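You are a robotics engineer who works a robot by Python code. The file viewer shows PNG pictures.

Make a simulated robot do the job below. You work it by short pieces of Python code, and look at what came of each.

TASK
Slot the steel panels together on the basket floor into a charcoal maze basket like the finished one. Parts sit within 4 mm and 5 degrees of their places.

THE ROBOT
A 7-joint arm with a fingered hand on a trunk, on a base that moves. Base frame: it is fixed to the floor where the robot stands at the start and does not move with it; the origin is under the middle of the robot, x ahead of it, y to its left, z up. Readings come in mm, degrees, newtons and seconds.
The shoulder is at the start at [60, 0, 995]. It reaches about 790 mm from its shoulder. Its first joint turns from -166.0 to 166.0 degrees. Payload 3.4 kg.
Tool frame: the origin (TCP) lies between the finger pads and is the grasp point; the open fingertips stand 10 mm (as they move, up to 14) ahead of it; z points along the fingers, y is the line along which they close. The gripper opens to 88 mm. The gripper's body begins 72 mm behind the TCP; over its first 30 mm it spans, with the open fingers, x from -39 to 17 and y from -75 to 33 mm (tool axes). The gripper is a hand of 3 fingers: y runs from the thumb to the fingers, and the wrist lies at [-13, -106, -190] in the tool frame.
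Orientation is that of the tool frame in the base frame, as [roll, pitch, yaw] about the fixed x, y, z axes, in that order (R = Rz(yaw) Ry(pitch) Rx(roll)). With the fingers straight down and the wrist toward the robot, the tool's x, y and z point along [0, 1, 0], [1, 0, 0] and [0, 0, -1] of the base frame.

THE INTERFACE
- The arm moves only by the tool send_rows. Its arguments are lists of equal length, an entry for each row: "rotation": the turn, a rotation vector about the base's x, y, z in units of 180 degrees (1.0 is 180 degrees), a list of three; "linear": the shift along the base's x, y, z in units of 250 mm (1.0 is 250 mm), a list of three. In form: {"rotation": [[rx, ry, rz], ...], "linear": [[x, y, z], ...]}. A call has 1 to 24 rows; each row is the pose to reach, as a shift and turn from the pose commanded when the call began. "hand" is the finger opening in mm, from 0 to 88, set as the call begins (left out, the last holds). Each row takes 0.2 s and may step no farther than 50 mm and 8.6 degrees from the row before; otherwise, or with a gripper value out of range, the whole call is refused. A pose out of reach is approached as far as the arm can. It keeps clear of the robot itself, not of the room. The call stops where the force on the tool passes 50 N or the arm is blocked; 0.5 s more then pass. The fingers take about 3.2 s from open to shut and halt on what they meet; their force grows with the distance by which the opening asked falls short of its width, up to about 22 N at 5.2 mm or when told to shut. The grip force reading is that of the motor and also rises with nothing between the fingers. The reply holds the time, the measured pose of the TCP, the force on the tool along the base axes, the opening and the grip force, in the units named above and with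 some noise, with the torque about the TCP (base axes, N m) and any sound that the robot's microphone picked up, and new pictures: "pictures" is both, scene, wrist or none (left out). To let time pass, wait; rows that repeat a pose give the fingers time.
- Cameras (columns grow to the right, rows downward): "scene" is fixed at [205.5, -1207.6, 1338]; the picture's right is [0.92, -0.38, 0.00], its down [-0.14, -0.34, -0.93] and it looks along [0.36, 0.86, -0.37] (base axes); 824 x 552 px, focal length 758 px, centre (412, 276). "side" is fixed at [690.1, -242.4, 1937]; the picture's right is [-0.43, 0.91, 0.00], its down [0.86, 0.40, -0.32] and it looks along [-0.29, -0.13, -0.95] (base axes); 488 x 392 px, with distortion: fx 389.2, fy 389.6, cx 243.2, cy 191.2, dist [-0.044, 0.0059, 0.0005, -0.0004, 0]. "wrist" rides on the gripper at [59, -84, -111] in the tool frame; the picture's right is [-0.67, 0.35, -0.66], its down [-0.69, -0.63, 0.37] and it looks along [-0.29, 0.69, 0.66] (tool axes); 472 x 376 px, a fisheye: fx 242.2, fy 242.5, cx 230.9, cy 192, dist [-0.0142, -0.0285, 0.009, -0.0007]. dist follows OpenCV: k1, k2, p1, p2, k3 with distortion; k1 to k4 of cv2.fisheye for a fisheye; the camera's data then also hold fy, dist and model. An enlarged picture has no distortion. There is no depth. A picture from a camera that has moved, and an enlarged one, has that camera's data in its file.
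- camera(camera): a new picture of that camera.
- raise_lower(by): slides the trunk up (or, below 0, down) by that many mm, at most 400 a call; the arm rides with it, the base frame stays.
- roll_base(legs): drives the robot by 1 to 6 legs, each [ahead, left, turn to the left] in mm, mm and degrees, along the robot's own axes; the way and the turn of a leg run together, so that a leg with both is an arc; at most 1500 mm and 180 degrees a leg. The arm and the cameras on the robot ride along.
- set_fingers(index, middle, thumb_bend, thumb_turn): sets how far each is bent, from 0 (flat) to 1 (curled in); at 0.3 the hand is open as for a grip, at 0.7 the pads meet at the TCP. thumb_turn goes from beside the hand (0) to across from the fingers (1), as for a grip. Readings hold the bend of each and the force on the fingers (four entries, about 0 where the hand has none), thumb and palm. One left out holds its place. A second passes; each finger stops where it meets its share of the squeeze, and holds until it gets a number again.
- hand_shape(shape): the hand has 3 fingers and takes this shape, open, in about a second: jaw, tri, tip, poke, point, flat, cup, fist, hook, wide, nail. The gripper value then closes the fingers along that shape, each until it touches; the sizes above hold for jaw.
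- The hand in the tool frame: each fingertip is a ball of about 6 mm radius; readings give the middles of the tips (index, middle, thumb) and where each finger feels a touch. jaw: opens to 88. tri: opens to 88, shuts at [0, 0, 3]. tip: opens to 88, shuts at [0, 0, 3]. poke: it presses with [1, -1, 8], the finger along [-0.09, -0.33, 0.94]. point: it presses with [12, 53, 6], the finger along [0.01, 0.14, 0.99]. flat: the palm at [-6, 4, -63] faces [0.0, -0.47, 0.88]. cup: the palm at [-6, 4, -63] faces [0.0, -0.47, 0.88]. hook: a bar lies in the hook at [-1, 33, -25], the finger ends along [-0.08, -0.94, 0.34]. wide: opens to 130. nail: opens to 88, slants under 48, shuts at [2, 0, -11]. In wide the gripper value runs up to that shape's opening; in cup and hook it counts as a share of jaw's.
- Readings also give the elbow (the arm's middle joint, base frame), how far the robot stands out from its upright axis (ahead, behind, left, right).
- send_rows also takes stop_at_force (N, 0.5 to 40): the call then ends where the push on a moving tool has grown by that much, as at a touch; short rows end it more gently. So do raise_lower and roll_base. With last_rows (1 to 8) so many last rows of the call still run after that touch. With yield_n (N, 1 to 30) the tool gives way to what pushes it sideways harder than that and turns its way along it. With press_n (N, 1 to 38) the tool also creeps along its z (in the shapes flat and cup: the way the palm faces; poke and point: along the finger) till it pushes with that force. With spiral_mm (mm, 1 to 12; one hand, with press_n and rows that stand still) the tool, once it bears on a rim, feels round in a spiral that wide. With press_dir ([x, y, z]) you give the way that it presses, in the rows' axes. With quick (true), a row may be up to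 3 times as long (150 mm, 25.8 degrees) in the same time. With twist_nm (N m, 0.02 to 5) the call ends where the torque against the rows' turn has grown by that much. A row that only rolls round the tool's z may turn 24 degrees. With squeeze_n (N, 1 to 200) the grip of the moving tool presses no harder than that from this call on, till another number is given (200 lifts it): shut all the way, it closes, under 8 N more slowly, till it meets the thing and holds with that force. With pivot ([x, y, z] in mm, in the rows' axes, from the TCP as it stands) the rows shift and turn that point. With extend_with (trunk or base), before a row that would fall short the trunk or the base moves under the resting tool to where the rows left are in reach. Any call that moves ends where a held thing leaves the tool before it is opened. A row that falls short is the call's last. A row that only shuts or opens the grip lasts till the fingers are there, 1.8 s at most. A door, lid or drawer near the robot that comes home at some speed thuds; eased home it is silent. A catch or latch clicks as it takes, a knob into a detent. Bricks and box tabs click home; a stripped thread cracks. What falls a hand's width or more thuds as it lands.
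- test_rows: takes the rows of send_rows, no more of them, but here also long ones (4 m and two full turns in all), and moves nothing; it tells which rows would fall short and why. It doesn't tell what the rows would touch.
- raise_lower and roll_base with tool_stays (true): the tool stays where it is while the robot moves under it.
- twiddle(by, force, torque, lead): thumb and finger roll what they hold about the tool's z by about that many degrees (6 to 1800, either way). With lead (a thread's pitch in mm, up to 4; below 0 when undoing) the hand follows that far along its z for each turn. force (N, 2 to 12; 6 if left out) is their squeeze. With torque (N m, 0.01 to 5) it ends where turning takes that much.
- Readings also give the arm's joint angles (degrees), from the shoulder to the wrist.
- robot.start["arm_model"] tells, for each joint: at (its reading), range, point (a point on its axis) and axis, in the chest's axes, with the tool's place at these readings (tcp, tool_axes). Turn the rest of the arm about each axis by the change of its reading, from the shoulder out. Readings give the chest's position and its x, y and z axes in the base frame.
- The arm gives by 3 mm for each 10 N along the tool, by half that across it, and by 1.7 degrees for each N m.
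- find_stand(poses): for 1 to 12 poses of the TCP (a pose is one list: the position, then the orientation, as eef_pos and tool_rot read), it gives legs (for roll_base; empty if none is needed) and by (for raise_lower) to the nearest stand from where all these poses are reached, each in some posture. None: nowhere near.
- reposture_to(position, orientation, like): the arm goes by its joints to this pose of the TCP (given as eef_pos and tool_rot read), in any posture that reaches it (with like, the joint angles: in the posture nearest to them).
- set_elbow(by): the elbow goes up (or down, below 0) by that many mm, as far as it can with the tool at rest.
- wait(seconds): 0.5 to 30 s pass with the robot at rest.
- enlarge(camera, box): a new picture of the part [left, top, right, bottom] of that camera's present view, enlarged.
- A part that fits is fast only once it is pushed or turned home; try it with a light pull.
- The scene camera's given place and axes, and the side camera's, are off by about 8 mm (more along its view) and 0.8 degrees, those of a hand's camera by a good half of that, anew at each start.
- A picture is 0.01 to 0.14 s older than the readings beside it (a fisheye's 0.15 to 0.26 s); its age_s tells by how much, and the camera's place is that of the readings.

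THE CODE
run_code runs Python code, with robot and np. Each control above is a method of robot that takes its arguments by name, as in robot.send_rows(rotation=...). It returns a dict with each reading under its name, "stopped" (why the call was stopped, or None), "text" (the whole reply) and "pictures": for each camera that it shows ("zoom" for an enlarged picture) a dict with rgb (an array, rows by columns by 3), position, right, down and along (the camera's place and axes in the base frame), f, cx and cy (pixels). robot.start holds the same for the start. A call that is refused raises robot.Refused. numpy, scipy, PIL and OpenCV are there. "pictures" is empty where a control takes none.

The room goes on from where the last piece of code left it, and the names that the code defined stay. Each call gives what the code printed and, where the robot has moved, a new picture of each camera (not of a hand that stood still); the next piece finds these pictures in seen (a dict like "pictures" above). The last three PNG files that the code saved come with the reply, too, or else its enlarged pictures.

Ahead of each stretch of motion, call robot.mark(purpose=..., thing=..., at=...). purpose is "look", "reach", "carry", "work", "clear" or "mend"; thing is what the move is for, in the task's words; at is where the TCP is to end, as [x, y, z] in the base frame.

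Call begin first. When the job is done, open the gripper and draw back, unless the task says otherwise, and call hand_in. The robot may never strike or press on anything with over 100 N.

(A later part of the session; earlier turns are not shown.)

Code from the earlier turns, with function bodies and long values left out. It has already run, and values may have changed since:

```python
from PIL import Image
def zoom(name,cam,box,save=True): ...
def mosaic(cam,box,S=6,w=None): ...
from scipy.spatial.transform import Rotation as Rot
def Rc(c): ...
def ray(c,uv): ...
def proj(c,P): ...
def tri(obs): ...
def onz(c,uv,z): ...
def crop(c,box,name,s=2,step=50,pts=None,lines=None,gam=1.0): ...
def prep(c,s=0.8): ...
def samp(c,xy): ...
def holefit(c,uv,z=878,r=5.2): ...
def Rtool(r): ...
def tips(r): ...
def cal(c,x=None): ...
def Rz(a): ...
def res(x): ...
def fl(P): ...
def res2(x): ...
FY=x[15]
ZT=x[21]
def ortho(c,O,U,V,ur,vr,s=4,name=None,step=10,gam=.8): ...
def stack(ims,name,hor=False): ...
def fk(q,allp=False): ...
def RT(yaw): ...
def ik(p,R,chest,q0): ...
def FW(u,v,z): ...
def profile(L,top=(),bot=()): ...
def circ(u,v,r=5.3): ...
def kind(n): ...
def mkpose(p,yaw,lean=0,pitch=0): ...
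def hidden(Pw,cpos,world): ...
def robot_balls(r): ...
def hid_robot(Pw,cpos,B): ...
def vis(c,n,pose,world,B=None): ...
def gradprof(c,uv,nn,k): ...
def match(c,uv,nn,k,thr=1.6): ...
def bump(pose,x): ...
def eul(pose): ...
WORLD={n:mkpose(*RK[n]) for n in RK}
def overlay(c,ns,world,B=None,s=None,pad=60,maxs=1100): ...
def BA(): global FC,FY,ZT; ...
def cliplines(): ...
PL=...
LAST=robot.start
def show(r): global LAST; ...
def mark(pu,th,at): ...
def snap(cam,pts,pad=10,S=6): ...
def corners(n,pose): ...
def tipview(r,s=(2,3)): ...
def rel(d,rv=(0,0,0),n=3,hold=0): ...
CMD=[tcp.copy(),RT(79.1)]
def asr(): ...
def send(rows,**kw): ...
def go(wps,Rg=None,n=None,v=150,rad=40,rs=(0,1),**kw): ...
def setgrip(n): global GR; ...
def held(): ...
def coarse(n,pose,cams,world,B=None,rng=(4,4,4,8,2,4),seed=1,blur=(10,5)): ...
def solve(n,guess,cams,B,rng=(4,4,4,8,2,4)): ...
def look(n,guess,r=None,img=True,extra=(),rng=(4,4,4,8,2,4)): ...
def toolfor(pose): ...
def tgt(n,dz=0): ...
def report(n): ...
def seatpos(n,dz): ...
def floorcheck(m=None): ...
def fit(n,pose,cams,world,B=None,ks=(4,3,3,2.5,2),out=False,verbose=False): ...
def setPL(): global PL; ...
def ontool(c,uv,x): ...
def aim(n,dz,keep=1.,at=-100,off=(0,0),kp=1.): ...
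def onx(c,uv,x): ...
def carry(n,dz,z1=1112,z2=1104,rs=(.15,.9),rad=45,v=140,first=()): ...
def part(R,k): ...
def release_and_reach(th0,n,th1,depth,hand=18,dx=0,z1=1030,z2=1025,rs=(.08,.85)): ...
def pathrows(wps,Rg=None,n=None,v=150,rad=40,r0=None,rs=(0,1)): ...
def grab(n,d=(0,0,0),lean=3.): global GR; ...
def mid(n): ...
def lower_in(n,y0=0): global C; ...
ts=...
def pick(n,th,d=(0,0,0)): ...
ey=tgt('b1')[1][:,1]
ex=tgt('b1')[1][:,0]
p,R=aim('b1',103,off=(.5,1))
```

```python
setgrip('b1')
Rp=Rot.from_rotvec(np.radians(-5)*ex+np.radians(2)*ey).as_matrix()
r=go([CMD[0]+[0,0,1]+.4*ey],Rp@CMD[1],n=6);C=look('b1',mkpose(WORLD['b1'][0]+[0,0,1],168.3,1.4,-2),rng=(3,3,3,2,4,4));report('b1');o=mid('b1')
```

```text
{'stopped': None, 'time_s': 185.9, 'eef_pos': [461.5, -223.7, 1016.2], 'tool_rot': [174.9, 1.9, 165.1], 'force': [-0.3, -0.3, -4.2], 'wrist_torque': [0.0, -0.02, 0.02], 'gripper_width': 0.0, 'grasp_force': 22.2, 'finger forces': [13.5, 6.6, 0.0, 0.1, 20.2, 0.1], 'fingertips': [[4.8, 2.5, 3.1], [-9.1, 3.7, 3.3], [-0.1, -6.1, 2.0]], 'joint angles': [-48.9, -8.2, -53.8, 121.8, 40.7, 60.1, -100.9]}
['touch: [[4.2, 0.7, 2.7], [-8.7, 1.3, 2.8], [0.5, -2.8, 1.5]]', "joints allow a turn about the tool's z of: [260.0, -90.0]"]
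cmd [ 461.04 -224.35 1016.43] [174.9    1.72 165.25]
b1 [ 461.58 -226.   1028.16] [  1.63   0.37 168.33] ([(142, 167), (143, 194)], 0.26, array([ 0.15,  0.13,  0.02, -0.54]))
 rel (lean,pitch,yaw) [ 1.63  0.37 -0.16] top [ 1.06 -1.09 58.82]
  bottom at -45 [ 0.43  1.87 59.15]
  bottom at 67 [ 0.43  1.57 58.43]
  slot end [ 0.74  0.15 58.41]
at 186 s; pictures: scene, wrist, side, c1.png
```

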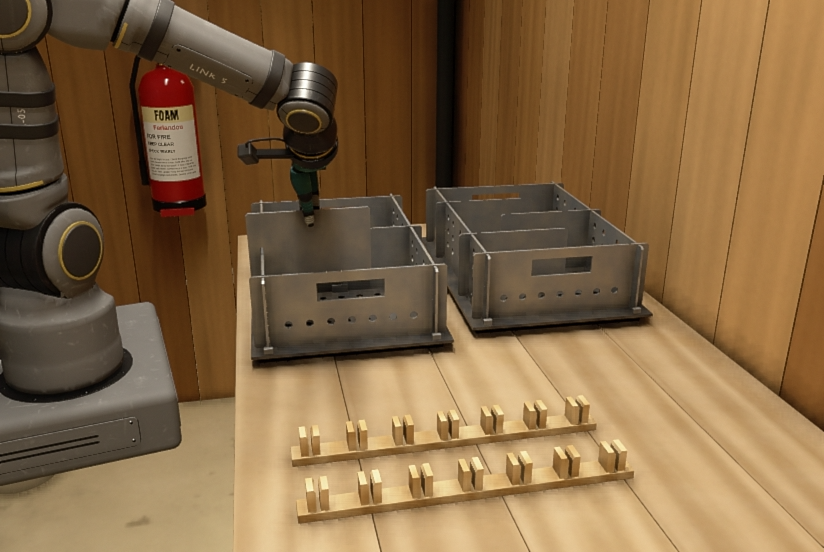

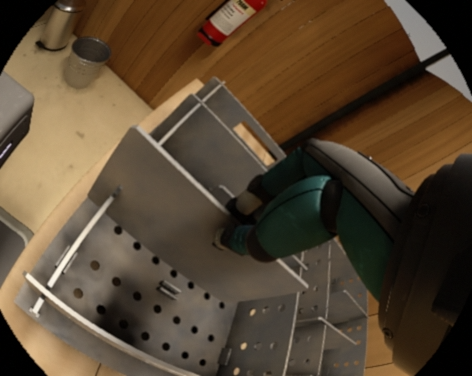

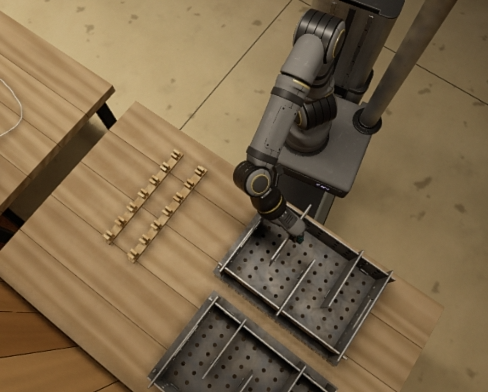

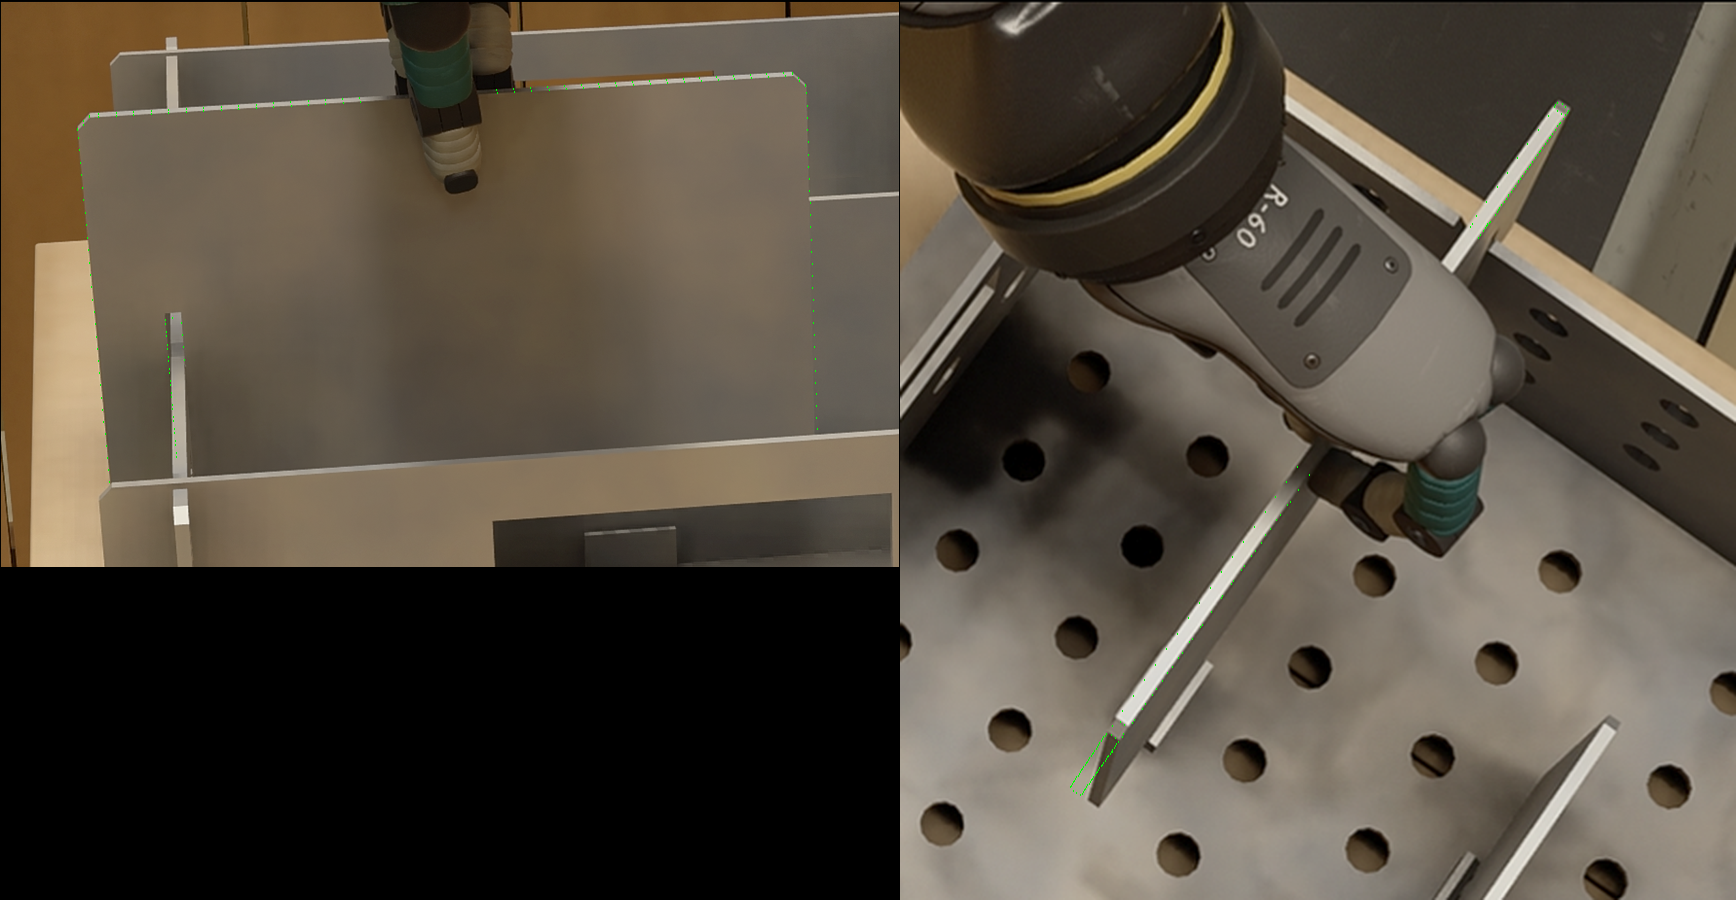

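```python
def refit(n,leans=(-2.5,-1.5,-.5,.5,1.5,2.5)):
    B=robot_balls(LAST);e=eul(WORLD[n]);out=[]
    for ln in leans:
        p,q=fit(n,mkpose(WORLD[n][0],e[2],ln,e[1]),C,WORLD,B);out.append((q[0][1][0]/q[0][1][1],p,q));print(ln,eul(p),q[0])
    WORLD[n]=max(out,key=lambda t:t[0])[1];report(n);o=mid(n);stack([overlay(c,[n],WORLD,B,maxs=900,pad=90) for c in C],'c1',True);return o
o=refit('b1')
```

```text
-2.5 [ -1.44   0.31 168.31] [(154, 170), (183, 190)]
-1.5 [ -1.44   0.31 168.31] [(154, 170), (183, 190)]
-0.5 [ -1.44   0.31 168.31] [(154, 170), (183, 190)]
0.5 [ -1.44   0.31 168.31] [(154, 170), (183, 190)]
1.5 [  1.63   0.37 168.33] [(142, 167), (143, 194)]
2.5 [  1.93   0.38 168.35] [(139, 167), (147, 194)]
 rel (lean,pitch,yaw) [-1.44  0.31 -0.18] top [ 1.08 -0.97 58.83]
  bottom at -45 [ 0.53 -3.35 59.11]
  bottom at 67 [ 0.53 -3.7  58.51]
  slot end [ 0.8  -2.44 58.49]
at 186 s; pictures: c1.png
```

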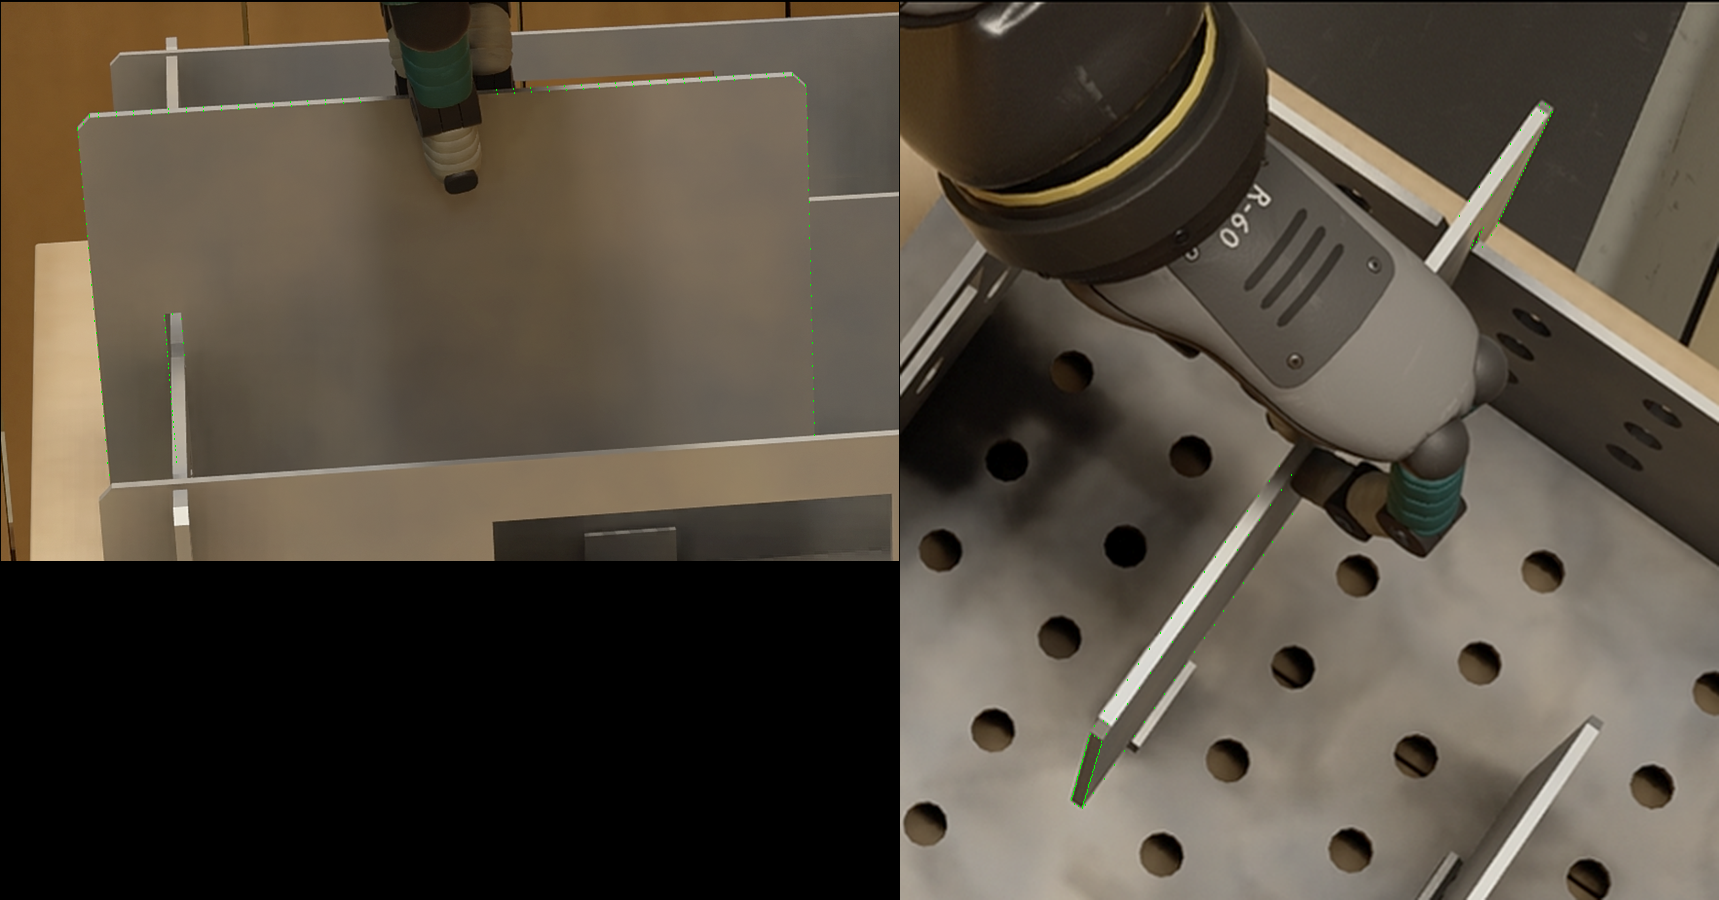

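```python
setgrip('b1')
Rp=Rot.from_rotvec(np.radians(1.5)*ex).as_matrix()
r=go([CMD[0]+1.5*ey-.5*ex+[0,0,-6],seatpos('b1',42)+.3*ey+.4*ex,seatpos('b1',21)+.4*ex],Rp@CMD[1],n=11,rad=3,rs=(0,.2),stop_at_force=5)
C=look('b1',tgt('b1',21),rng=(3,3,8,3,3,4),img=False);o=refit('b1')
```

```text
{'stopped': None, 'time_s': 188.7, 'eef_pos': [462.8, -225.9, 978.6], 'tool_rot': [175.9, 1.7, 165.2], 'force': [0.4, 0.5, -3.9], 'wrist_torque': [0.0, -0.05, 0.02], 'gripper_width': 0.0, 'grasp_force': 22.4, 'finger forces': [14.0, 5.9, 0.0, 0.2, 19.8, 0.0], 'fingertips': [[4.8, 2.5, 3.1], [-7.6, 5.0, 2.5], [-0.1, -6.3, 1.6]], 'joint angles': [-48.7, -1.8, -55.7, 124.9, 47.5, 58.4, -109.6]}
['touch: [[3.9, 0.6, 2.6], [-7.7, 1.3, 3.2], [0.2, -2.8, 2.3]]', "joints allow a turn about the tool's z of: [100.0, -90.0]"]
cmd [ 461.35 -225.79  978.56] [176.39   1.8  165.3 ]
b1 [ 462.49 -227.38  991.27] [  0.05  -0.41 168.74] ([(115, 123), (169, 191)], 0.15, array([ 0.16,  0.01,  0.07, -0.46]))
-2.5 [ -1.49  -0.37 168.66] [(115, 124), (107, 173)]
-1.5 [ -0.74  -0.38 168.68] [(116, 124), (109, 174)]
-0.5 [  0.05  -0.41 168.74] [(115, 123), (169, 191)]
0.5 [  0.05  -0.41 168.74] [(115, 123), (169, 191)]
1.5 [  1.48  -0.44 168.8 ] [(115, 123), (172, 199)]
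2.5 [  1.75  -0.44 168.83] [(114, 123), (147, 184)]
 rel (lean,pitch,yaw) [ 0.05 -0.41  0.25] top [-0.11  0.08 21.93]
  bottom at -45 [ 0.6  -0.03 21.61]
  bottom at 67 [ 0.6   0.46 22.41]
  slot end [ 0.24  0.42 22.41]
at 189 s; pictures: scene, wrist, side, c1.png
```

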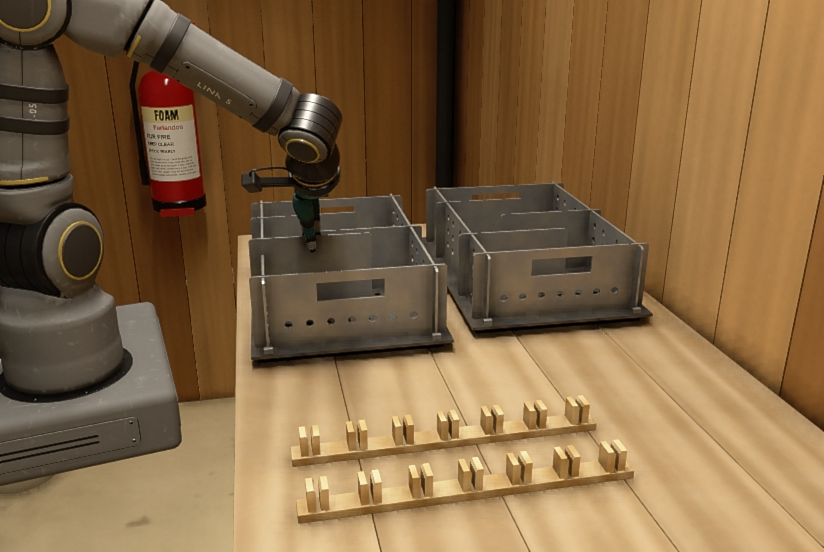

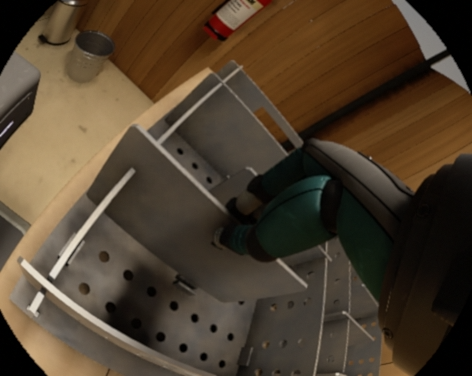

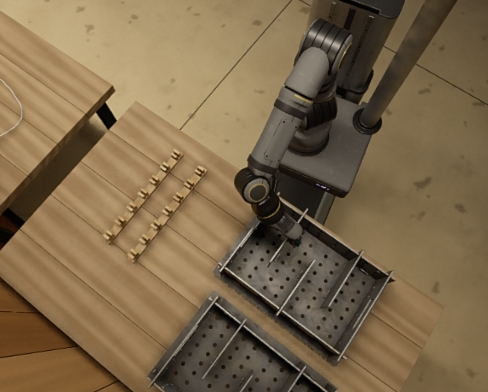

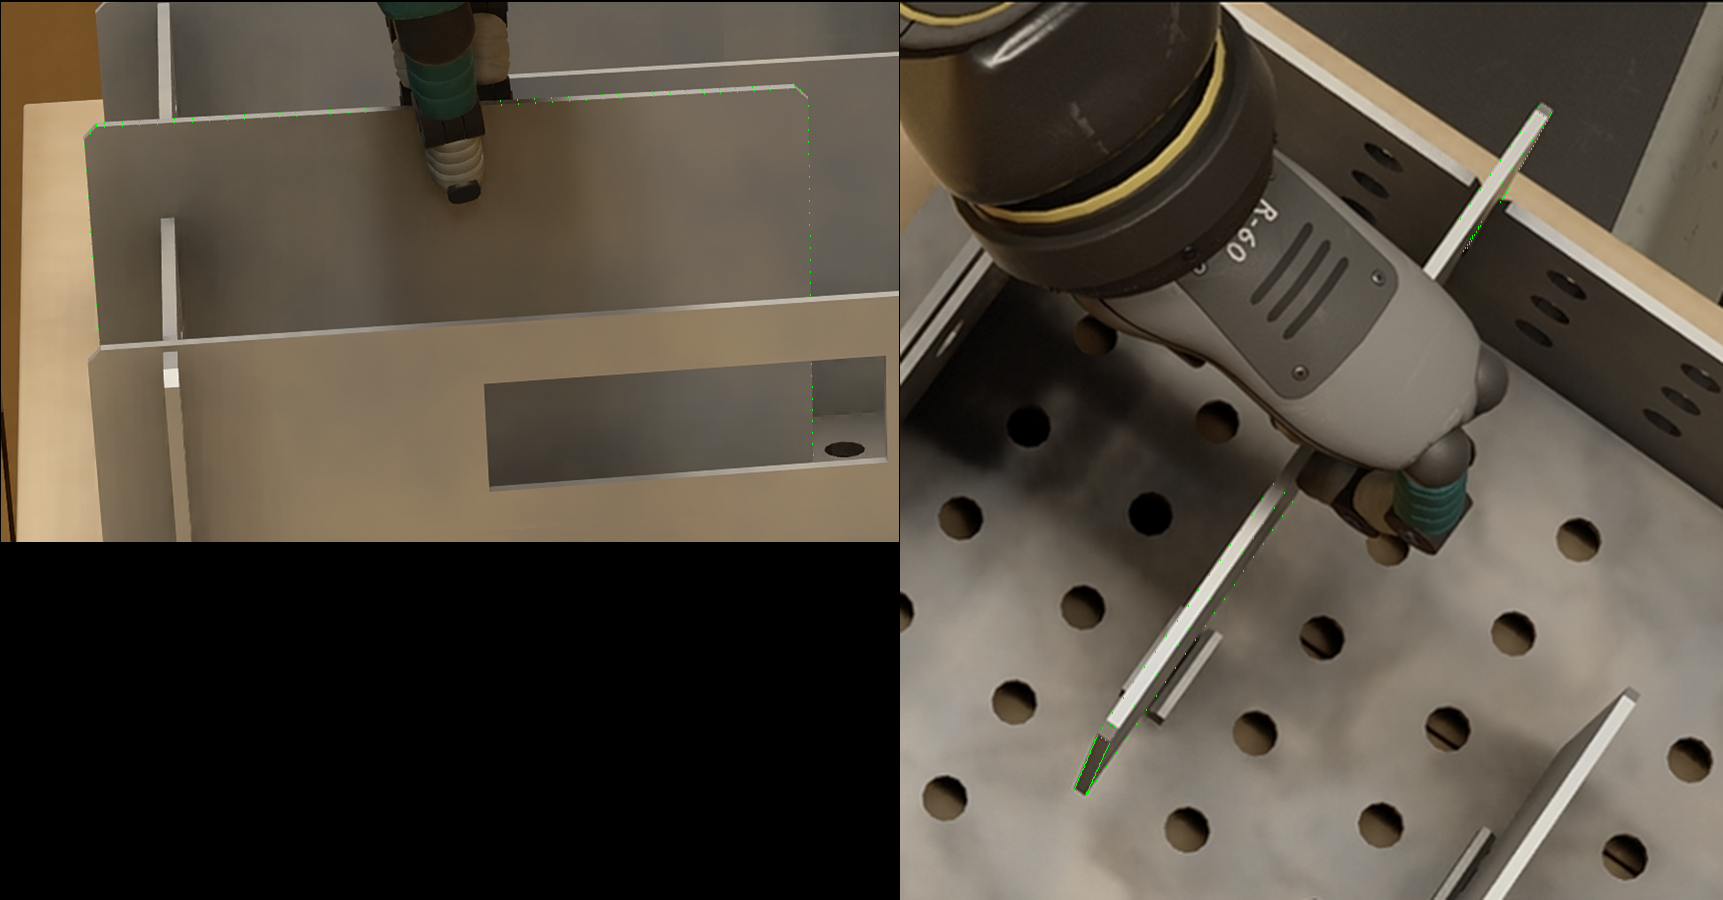

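```python
setgrip('b1')
r=go([seatpos('b1',-1.2)+.2*ex],None,n=8,stop_at_force=8)
C=look('b1',tgt('b1'),rng=(3,3,8,2,3,3));report('b1')
```

```text
{'stopped': None, 'time_s': 190.6, 'eef_pos': [462.3, -225.8, 957.7], 'tool_rot': [175.9, 1.8, 165.1], 'force': [0.0, -0.4, 0.8], 'wrist_torque': [0.04, -0.02, 0.01], 'gripper_width': 0.0, 'grasp_force': 22.0, 'finger forces': [13.7, 7.6, 0.0, 0.0, 21.3, 0.0], 'fingertips': [[4.8, 2.5, 3.1], [-8.7, 4.1, 3.0], [-0.8, -6.1, 2.4]], 'joint angles': [-47.6, 2.8, -55.9, 126.7, 53.3, 58.0, -116.1]}
['touch: [[4.2, 0.8, 2.5], [-9.7, 0.7, 2.7], [0.3, -2.0, 2.0]]', "joints allow a turn about the tool's z of: [60.0, -160.0]"]
cmd [ 461.18 -225.65  955.42] [176.39   1.8  165.3 ]
b1 [ 462.64 -226.85  969.32] [  0.22   0.   168.9 ] ([(102, 109), (149, 175)], 0.18, array([ 0.15,  0.04,  0.12, -0.38]))
 rel (lean,pitch,yaw) [0.22 0.   0.41] top [-0.15 -0.47 -0.02]
  bottom at -45 [-0.15 -0.41 -0.02]
  bottom at 67 [-0.16  0.39 -0.03]
at 191 s; pictures: scene, wrist, side, c1.png
```

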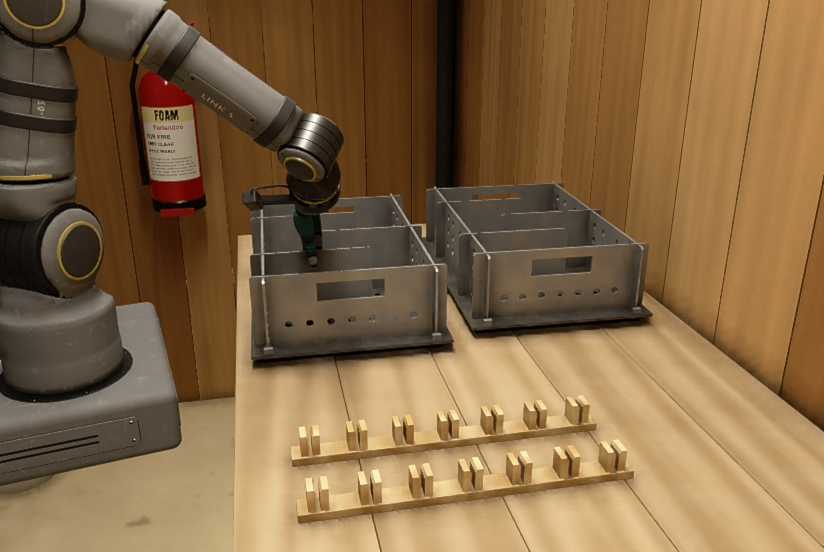

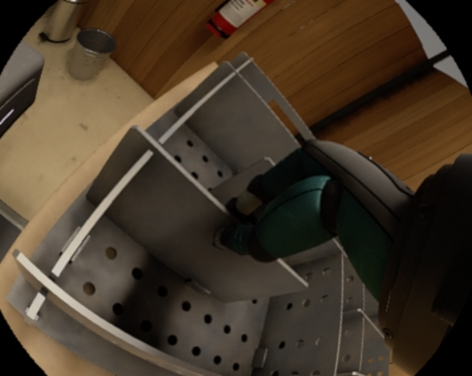

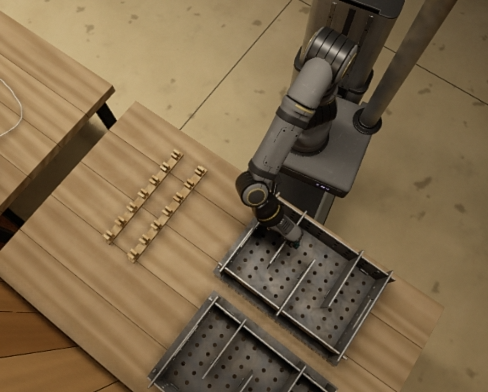

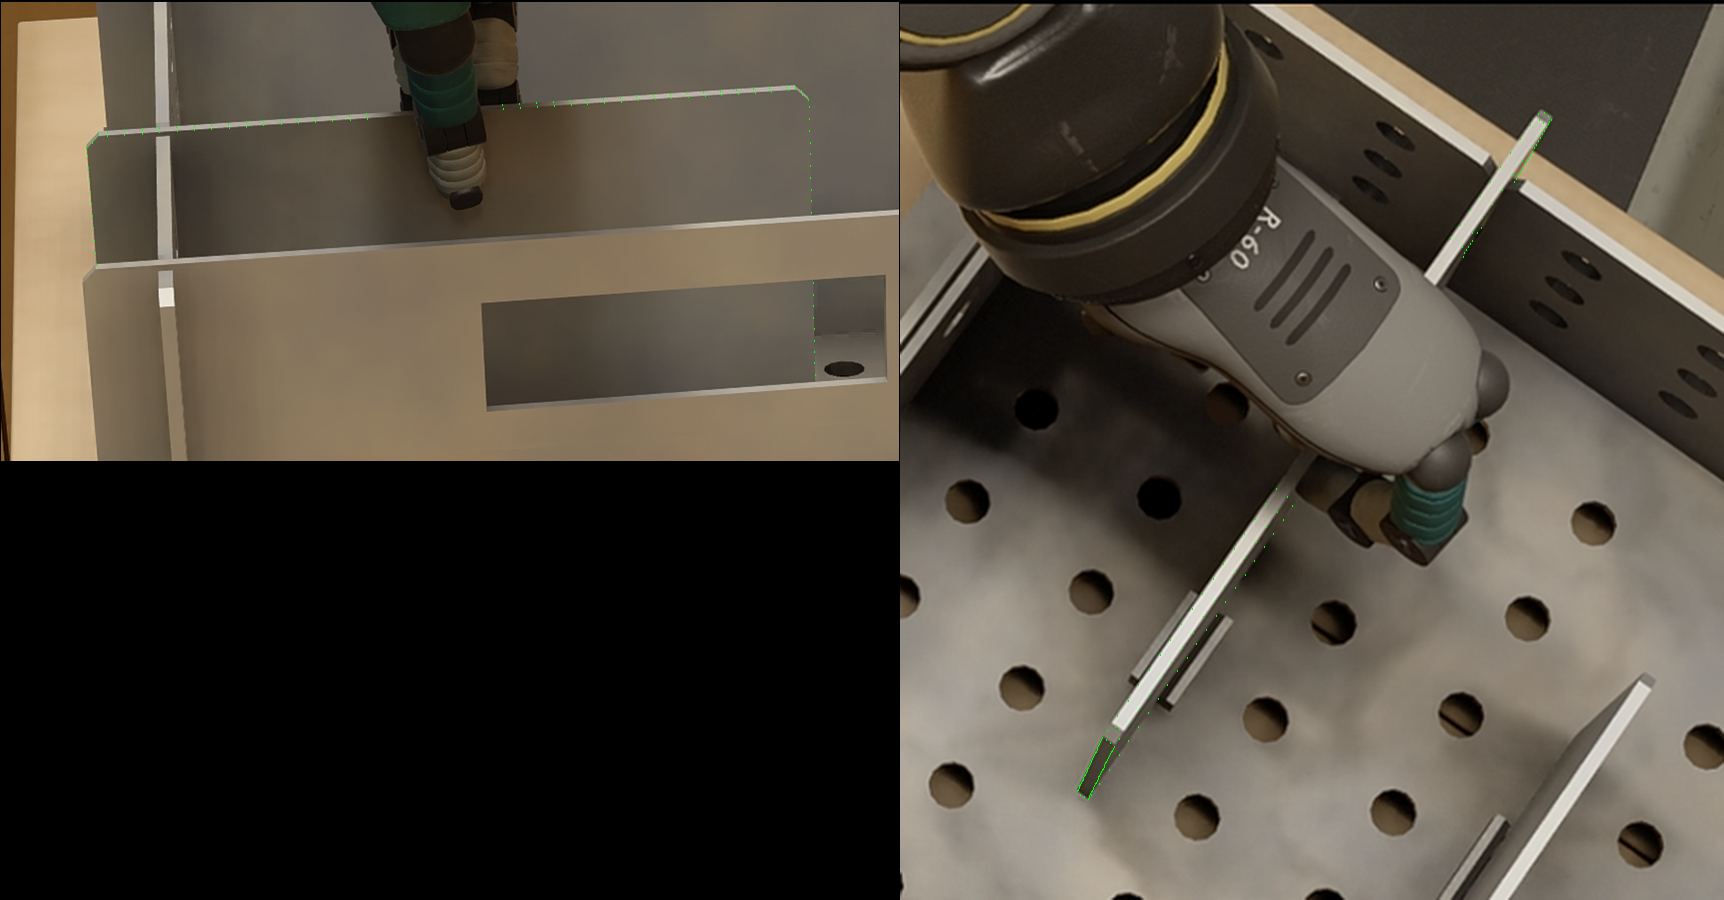

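```python
end=np.array([380,-450,1130.])
mark('clear','last steel baffle panel',end)
r=send(rel([0,0,0],n=1),hand=22)
rows=pathrows([np.r_[CMD[0][:2],1060],end],RT(135),v=140,rad=40,r0=asr(),rs=(.2,1));t=robot.test_rows(**rows)['text'];print(t)
if t.startswith('every') and r['gripper_width']>15: r=send(rows,hand=88)
pts=[FW(a,b,z) for a in(-135,135) for b in(-200,200) for z in(0,100)]
C=[snap('scene',pts+[FW(440,-200,0),FW(440,240,100)],8),snap('side',pts,8)];B=robot_balls(LAST)
NOM={'L1':(FW(112,0,100),FY+90),'L2':(FW(-112,0,100),FY+90),'eB':(FW(0,172,100),FY+180),'eA':(FW(0,-172,100),FY+180),'b3':(FW(-45,86,100),FY+180),'b2':(FW(45,0,100),FY),'b1':(FW(-45,-86,100),FY+180)}
for n in NOM:
    WORLD[n],q=fit(n,WORLD[n],C,WORLD,B);T=mkpose(*NOM[n])
    print(n,'worst corner mm',np.linalg.norm(corners(n,WORLD[n])-corners(n,T),axis=1).max().round(2),'angle',np.degrees(Rot.from_matrix(T[1].T@WORLD[n][1]).magnitude()).round(2),'dz',(WORLD[n][0]-T[0])[2].round(2),q[0])
floorcheck(C[1])
Image.fromarray(C[0]['rgb']).resize((C[0]['rgb'].shape[1]*2//3,C[0]['rgb'].shape[0]*2//3),Image.LANCZOS).save('c1.png');Image.fromarray(C[1]['rgb']).save('c2.png')
```

```text
{'stopped': None, 'time_s': 191.9, 'eef_pos': [462.1, -223.7, 954.5], 'tool_rot': [176.0, 1.8, 165.2], 'force': [-0.6, 0.4, -0.3], 'wrist_torque': [0.02, -0.01, 0.0], 'gripper_width': 20.7, 'grasp_force': 0.1, 'finger forces': [0.0, 0.0, 0.0, 0.0, 0.0, 0.0], 'fingertips': [[4.7, 16.9, 4.6], [-8.8, 17.4, 3.1], [-0.1, -18.0, 3.2]], 'joint angles': [-47.6, 3.1, -55.8, 127.0, 53.7, 57.9, -116.5]}
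['mean force: [0.4, 0.04, 0.94]', "joints allow a turn about the tool's z of: [60.0, -160.0]"]
cmd [ 461.18 -225.65  955.42] [176.39   1.8  165.3 ]
every row is in reach
fingertips at the last pose, as now bent (base frame): [[389.0, -434.0, 1126.0], [399.0, -444.0, 1127.0], [368.0, -462.0, 1127.0]]
{'stopped': None, 'time_s': 195.5, 'eef_pos': [380.6, -447.6, 1132.0], 'tool_rot': [179.9, 0.0, 135.1], 'force': [-0.2, -0.9, -0.6], 'wrist_torque': [0.0, -0.01, 0.01], 'gripper_width': 82.2, 'grasp_force': 0.0, 'finger forces': [0.0, 0.0, 0.0, 0.1, 0.0, 0.1], 'fingertips': [[4.6, 47.8, 2.8], [-9.2, 49.9, 2.7], [-0.1, -49.9, 0.7]], 'joint angles': [-25.2, -29.0, -56.2, 105.7, 11.9, 80.9, -75.5]}
["joints allow a turn about the tool's z of: [30.0, -60.0]"]
cmd [ 380. -450. 1130.] [180.   0. 135.]
L1 worst corner mm 0.54 angle 0.07 dz 0.02 [(384, 403), (585, 657)]
L2 worst corner mm 0.71 angle 0.04 dz 0.08 [(347, 419), (725, 744)]
eB worst corner mm 1.71 angle 0.83 dz 0.05 [(195, 197), (456, 493)]
eA worst corner mm 1.55 angle 0.84 dz -0.06 [(493, 530), (445, 463)]
b3 worst corner mm 2.48 angle 1.37 dz 0.04 [(138, 145), (219, 226)]
b2 worst corner mm 0.51 angle 0.35 dz 0.08 [(121, 131), (226, 230)]
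b1 worst corner mm 1.13 angle 0.67 dz -0.06 [(117, 123), (214, 230)]
floor shift [-0.01 -0.01  0.02] 54 0.032107512007740945
at 196 s; pictures: scene, wrist, side, c1.png, c2.png
```

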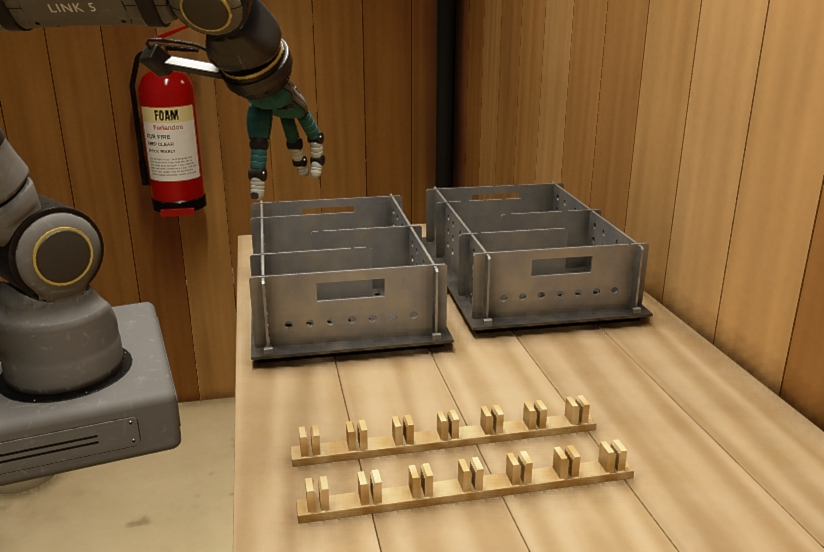

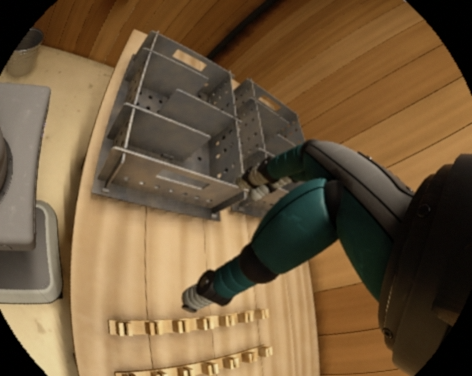

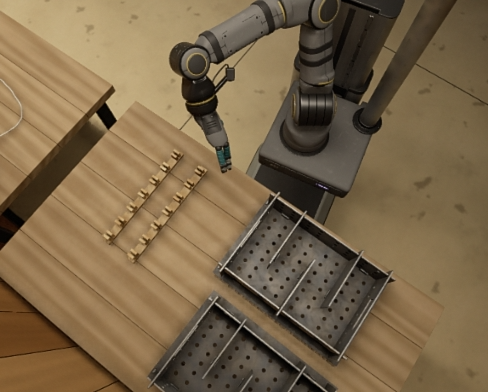

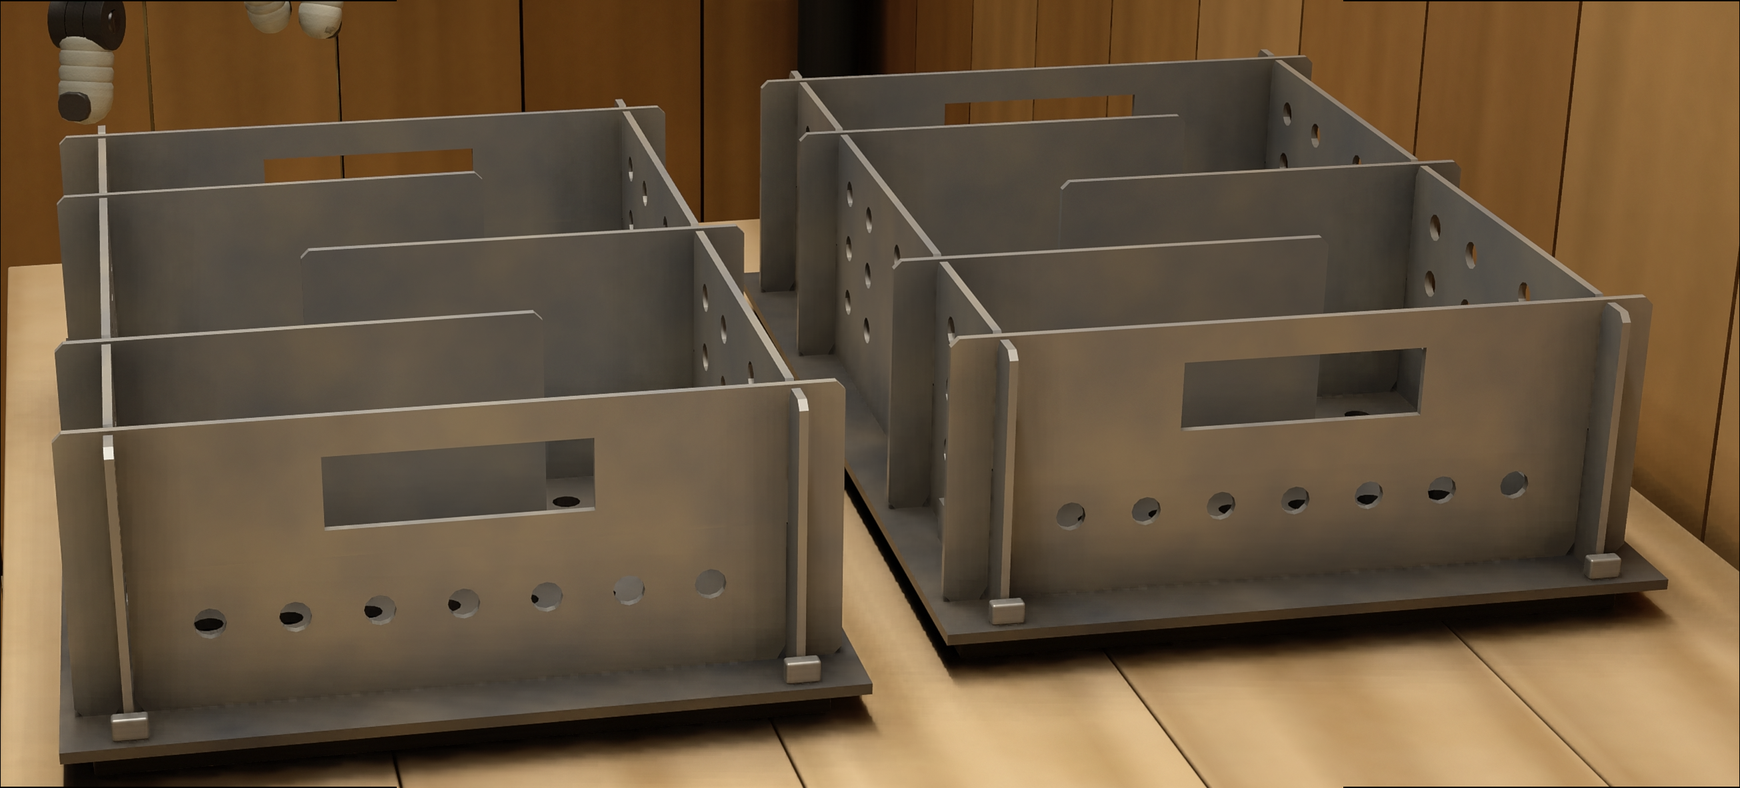

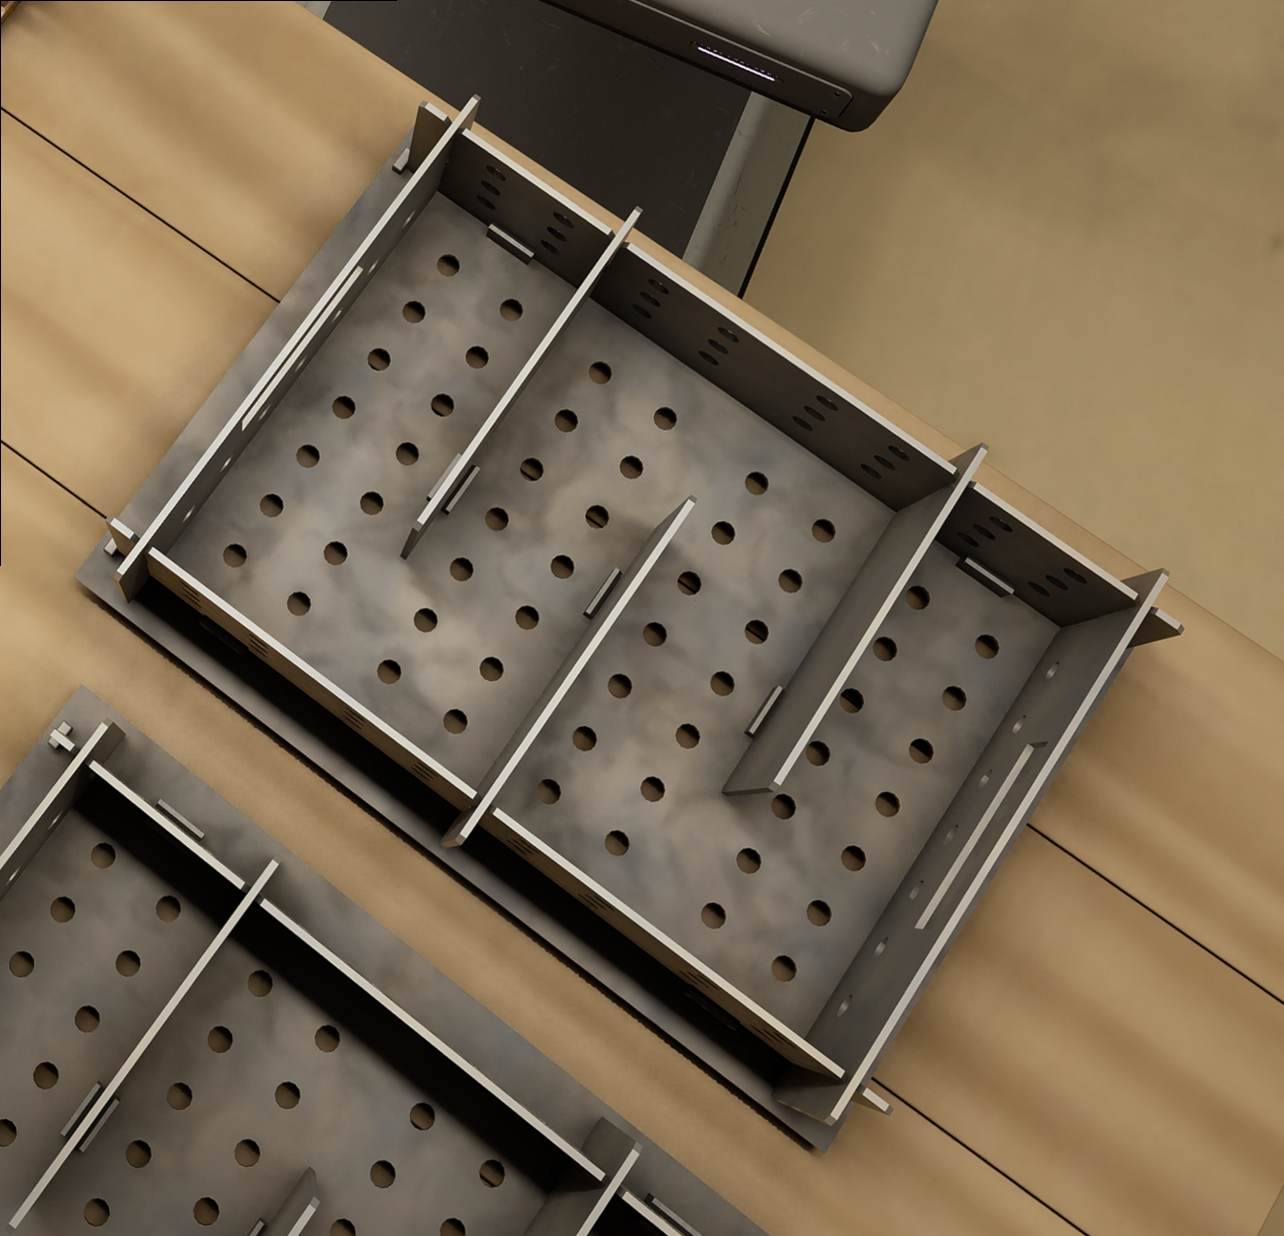

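Request:
hand_in()

```text
Handed in.
```

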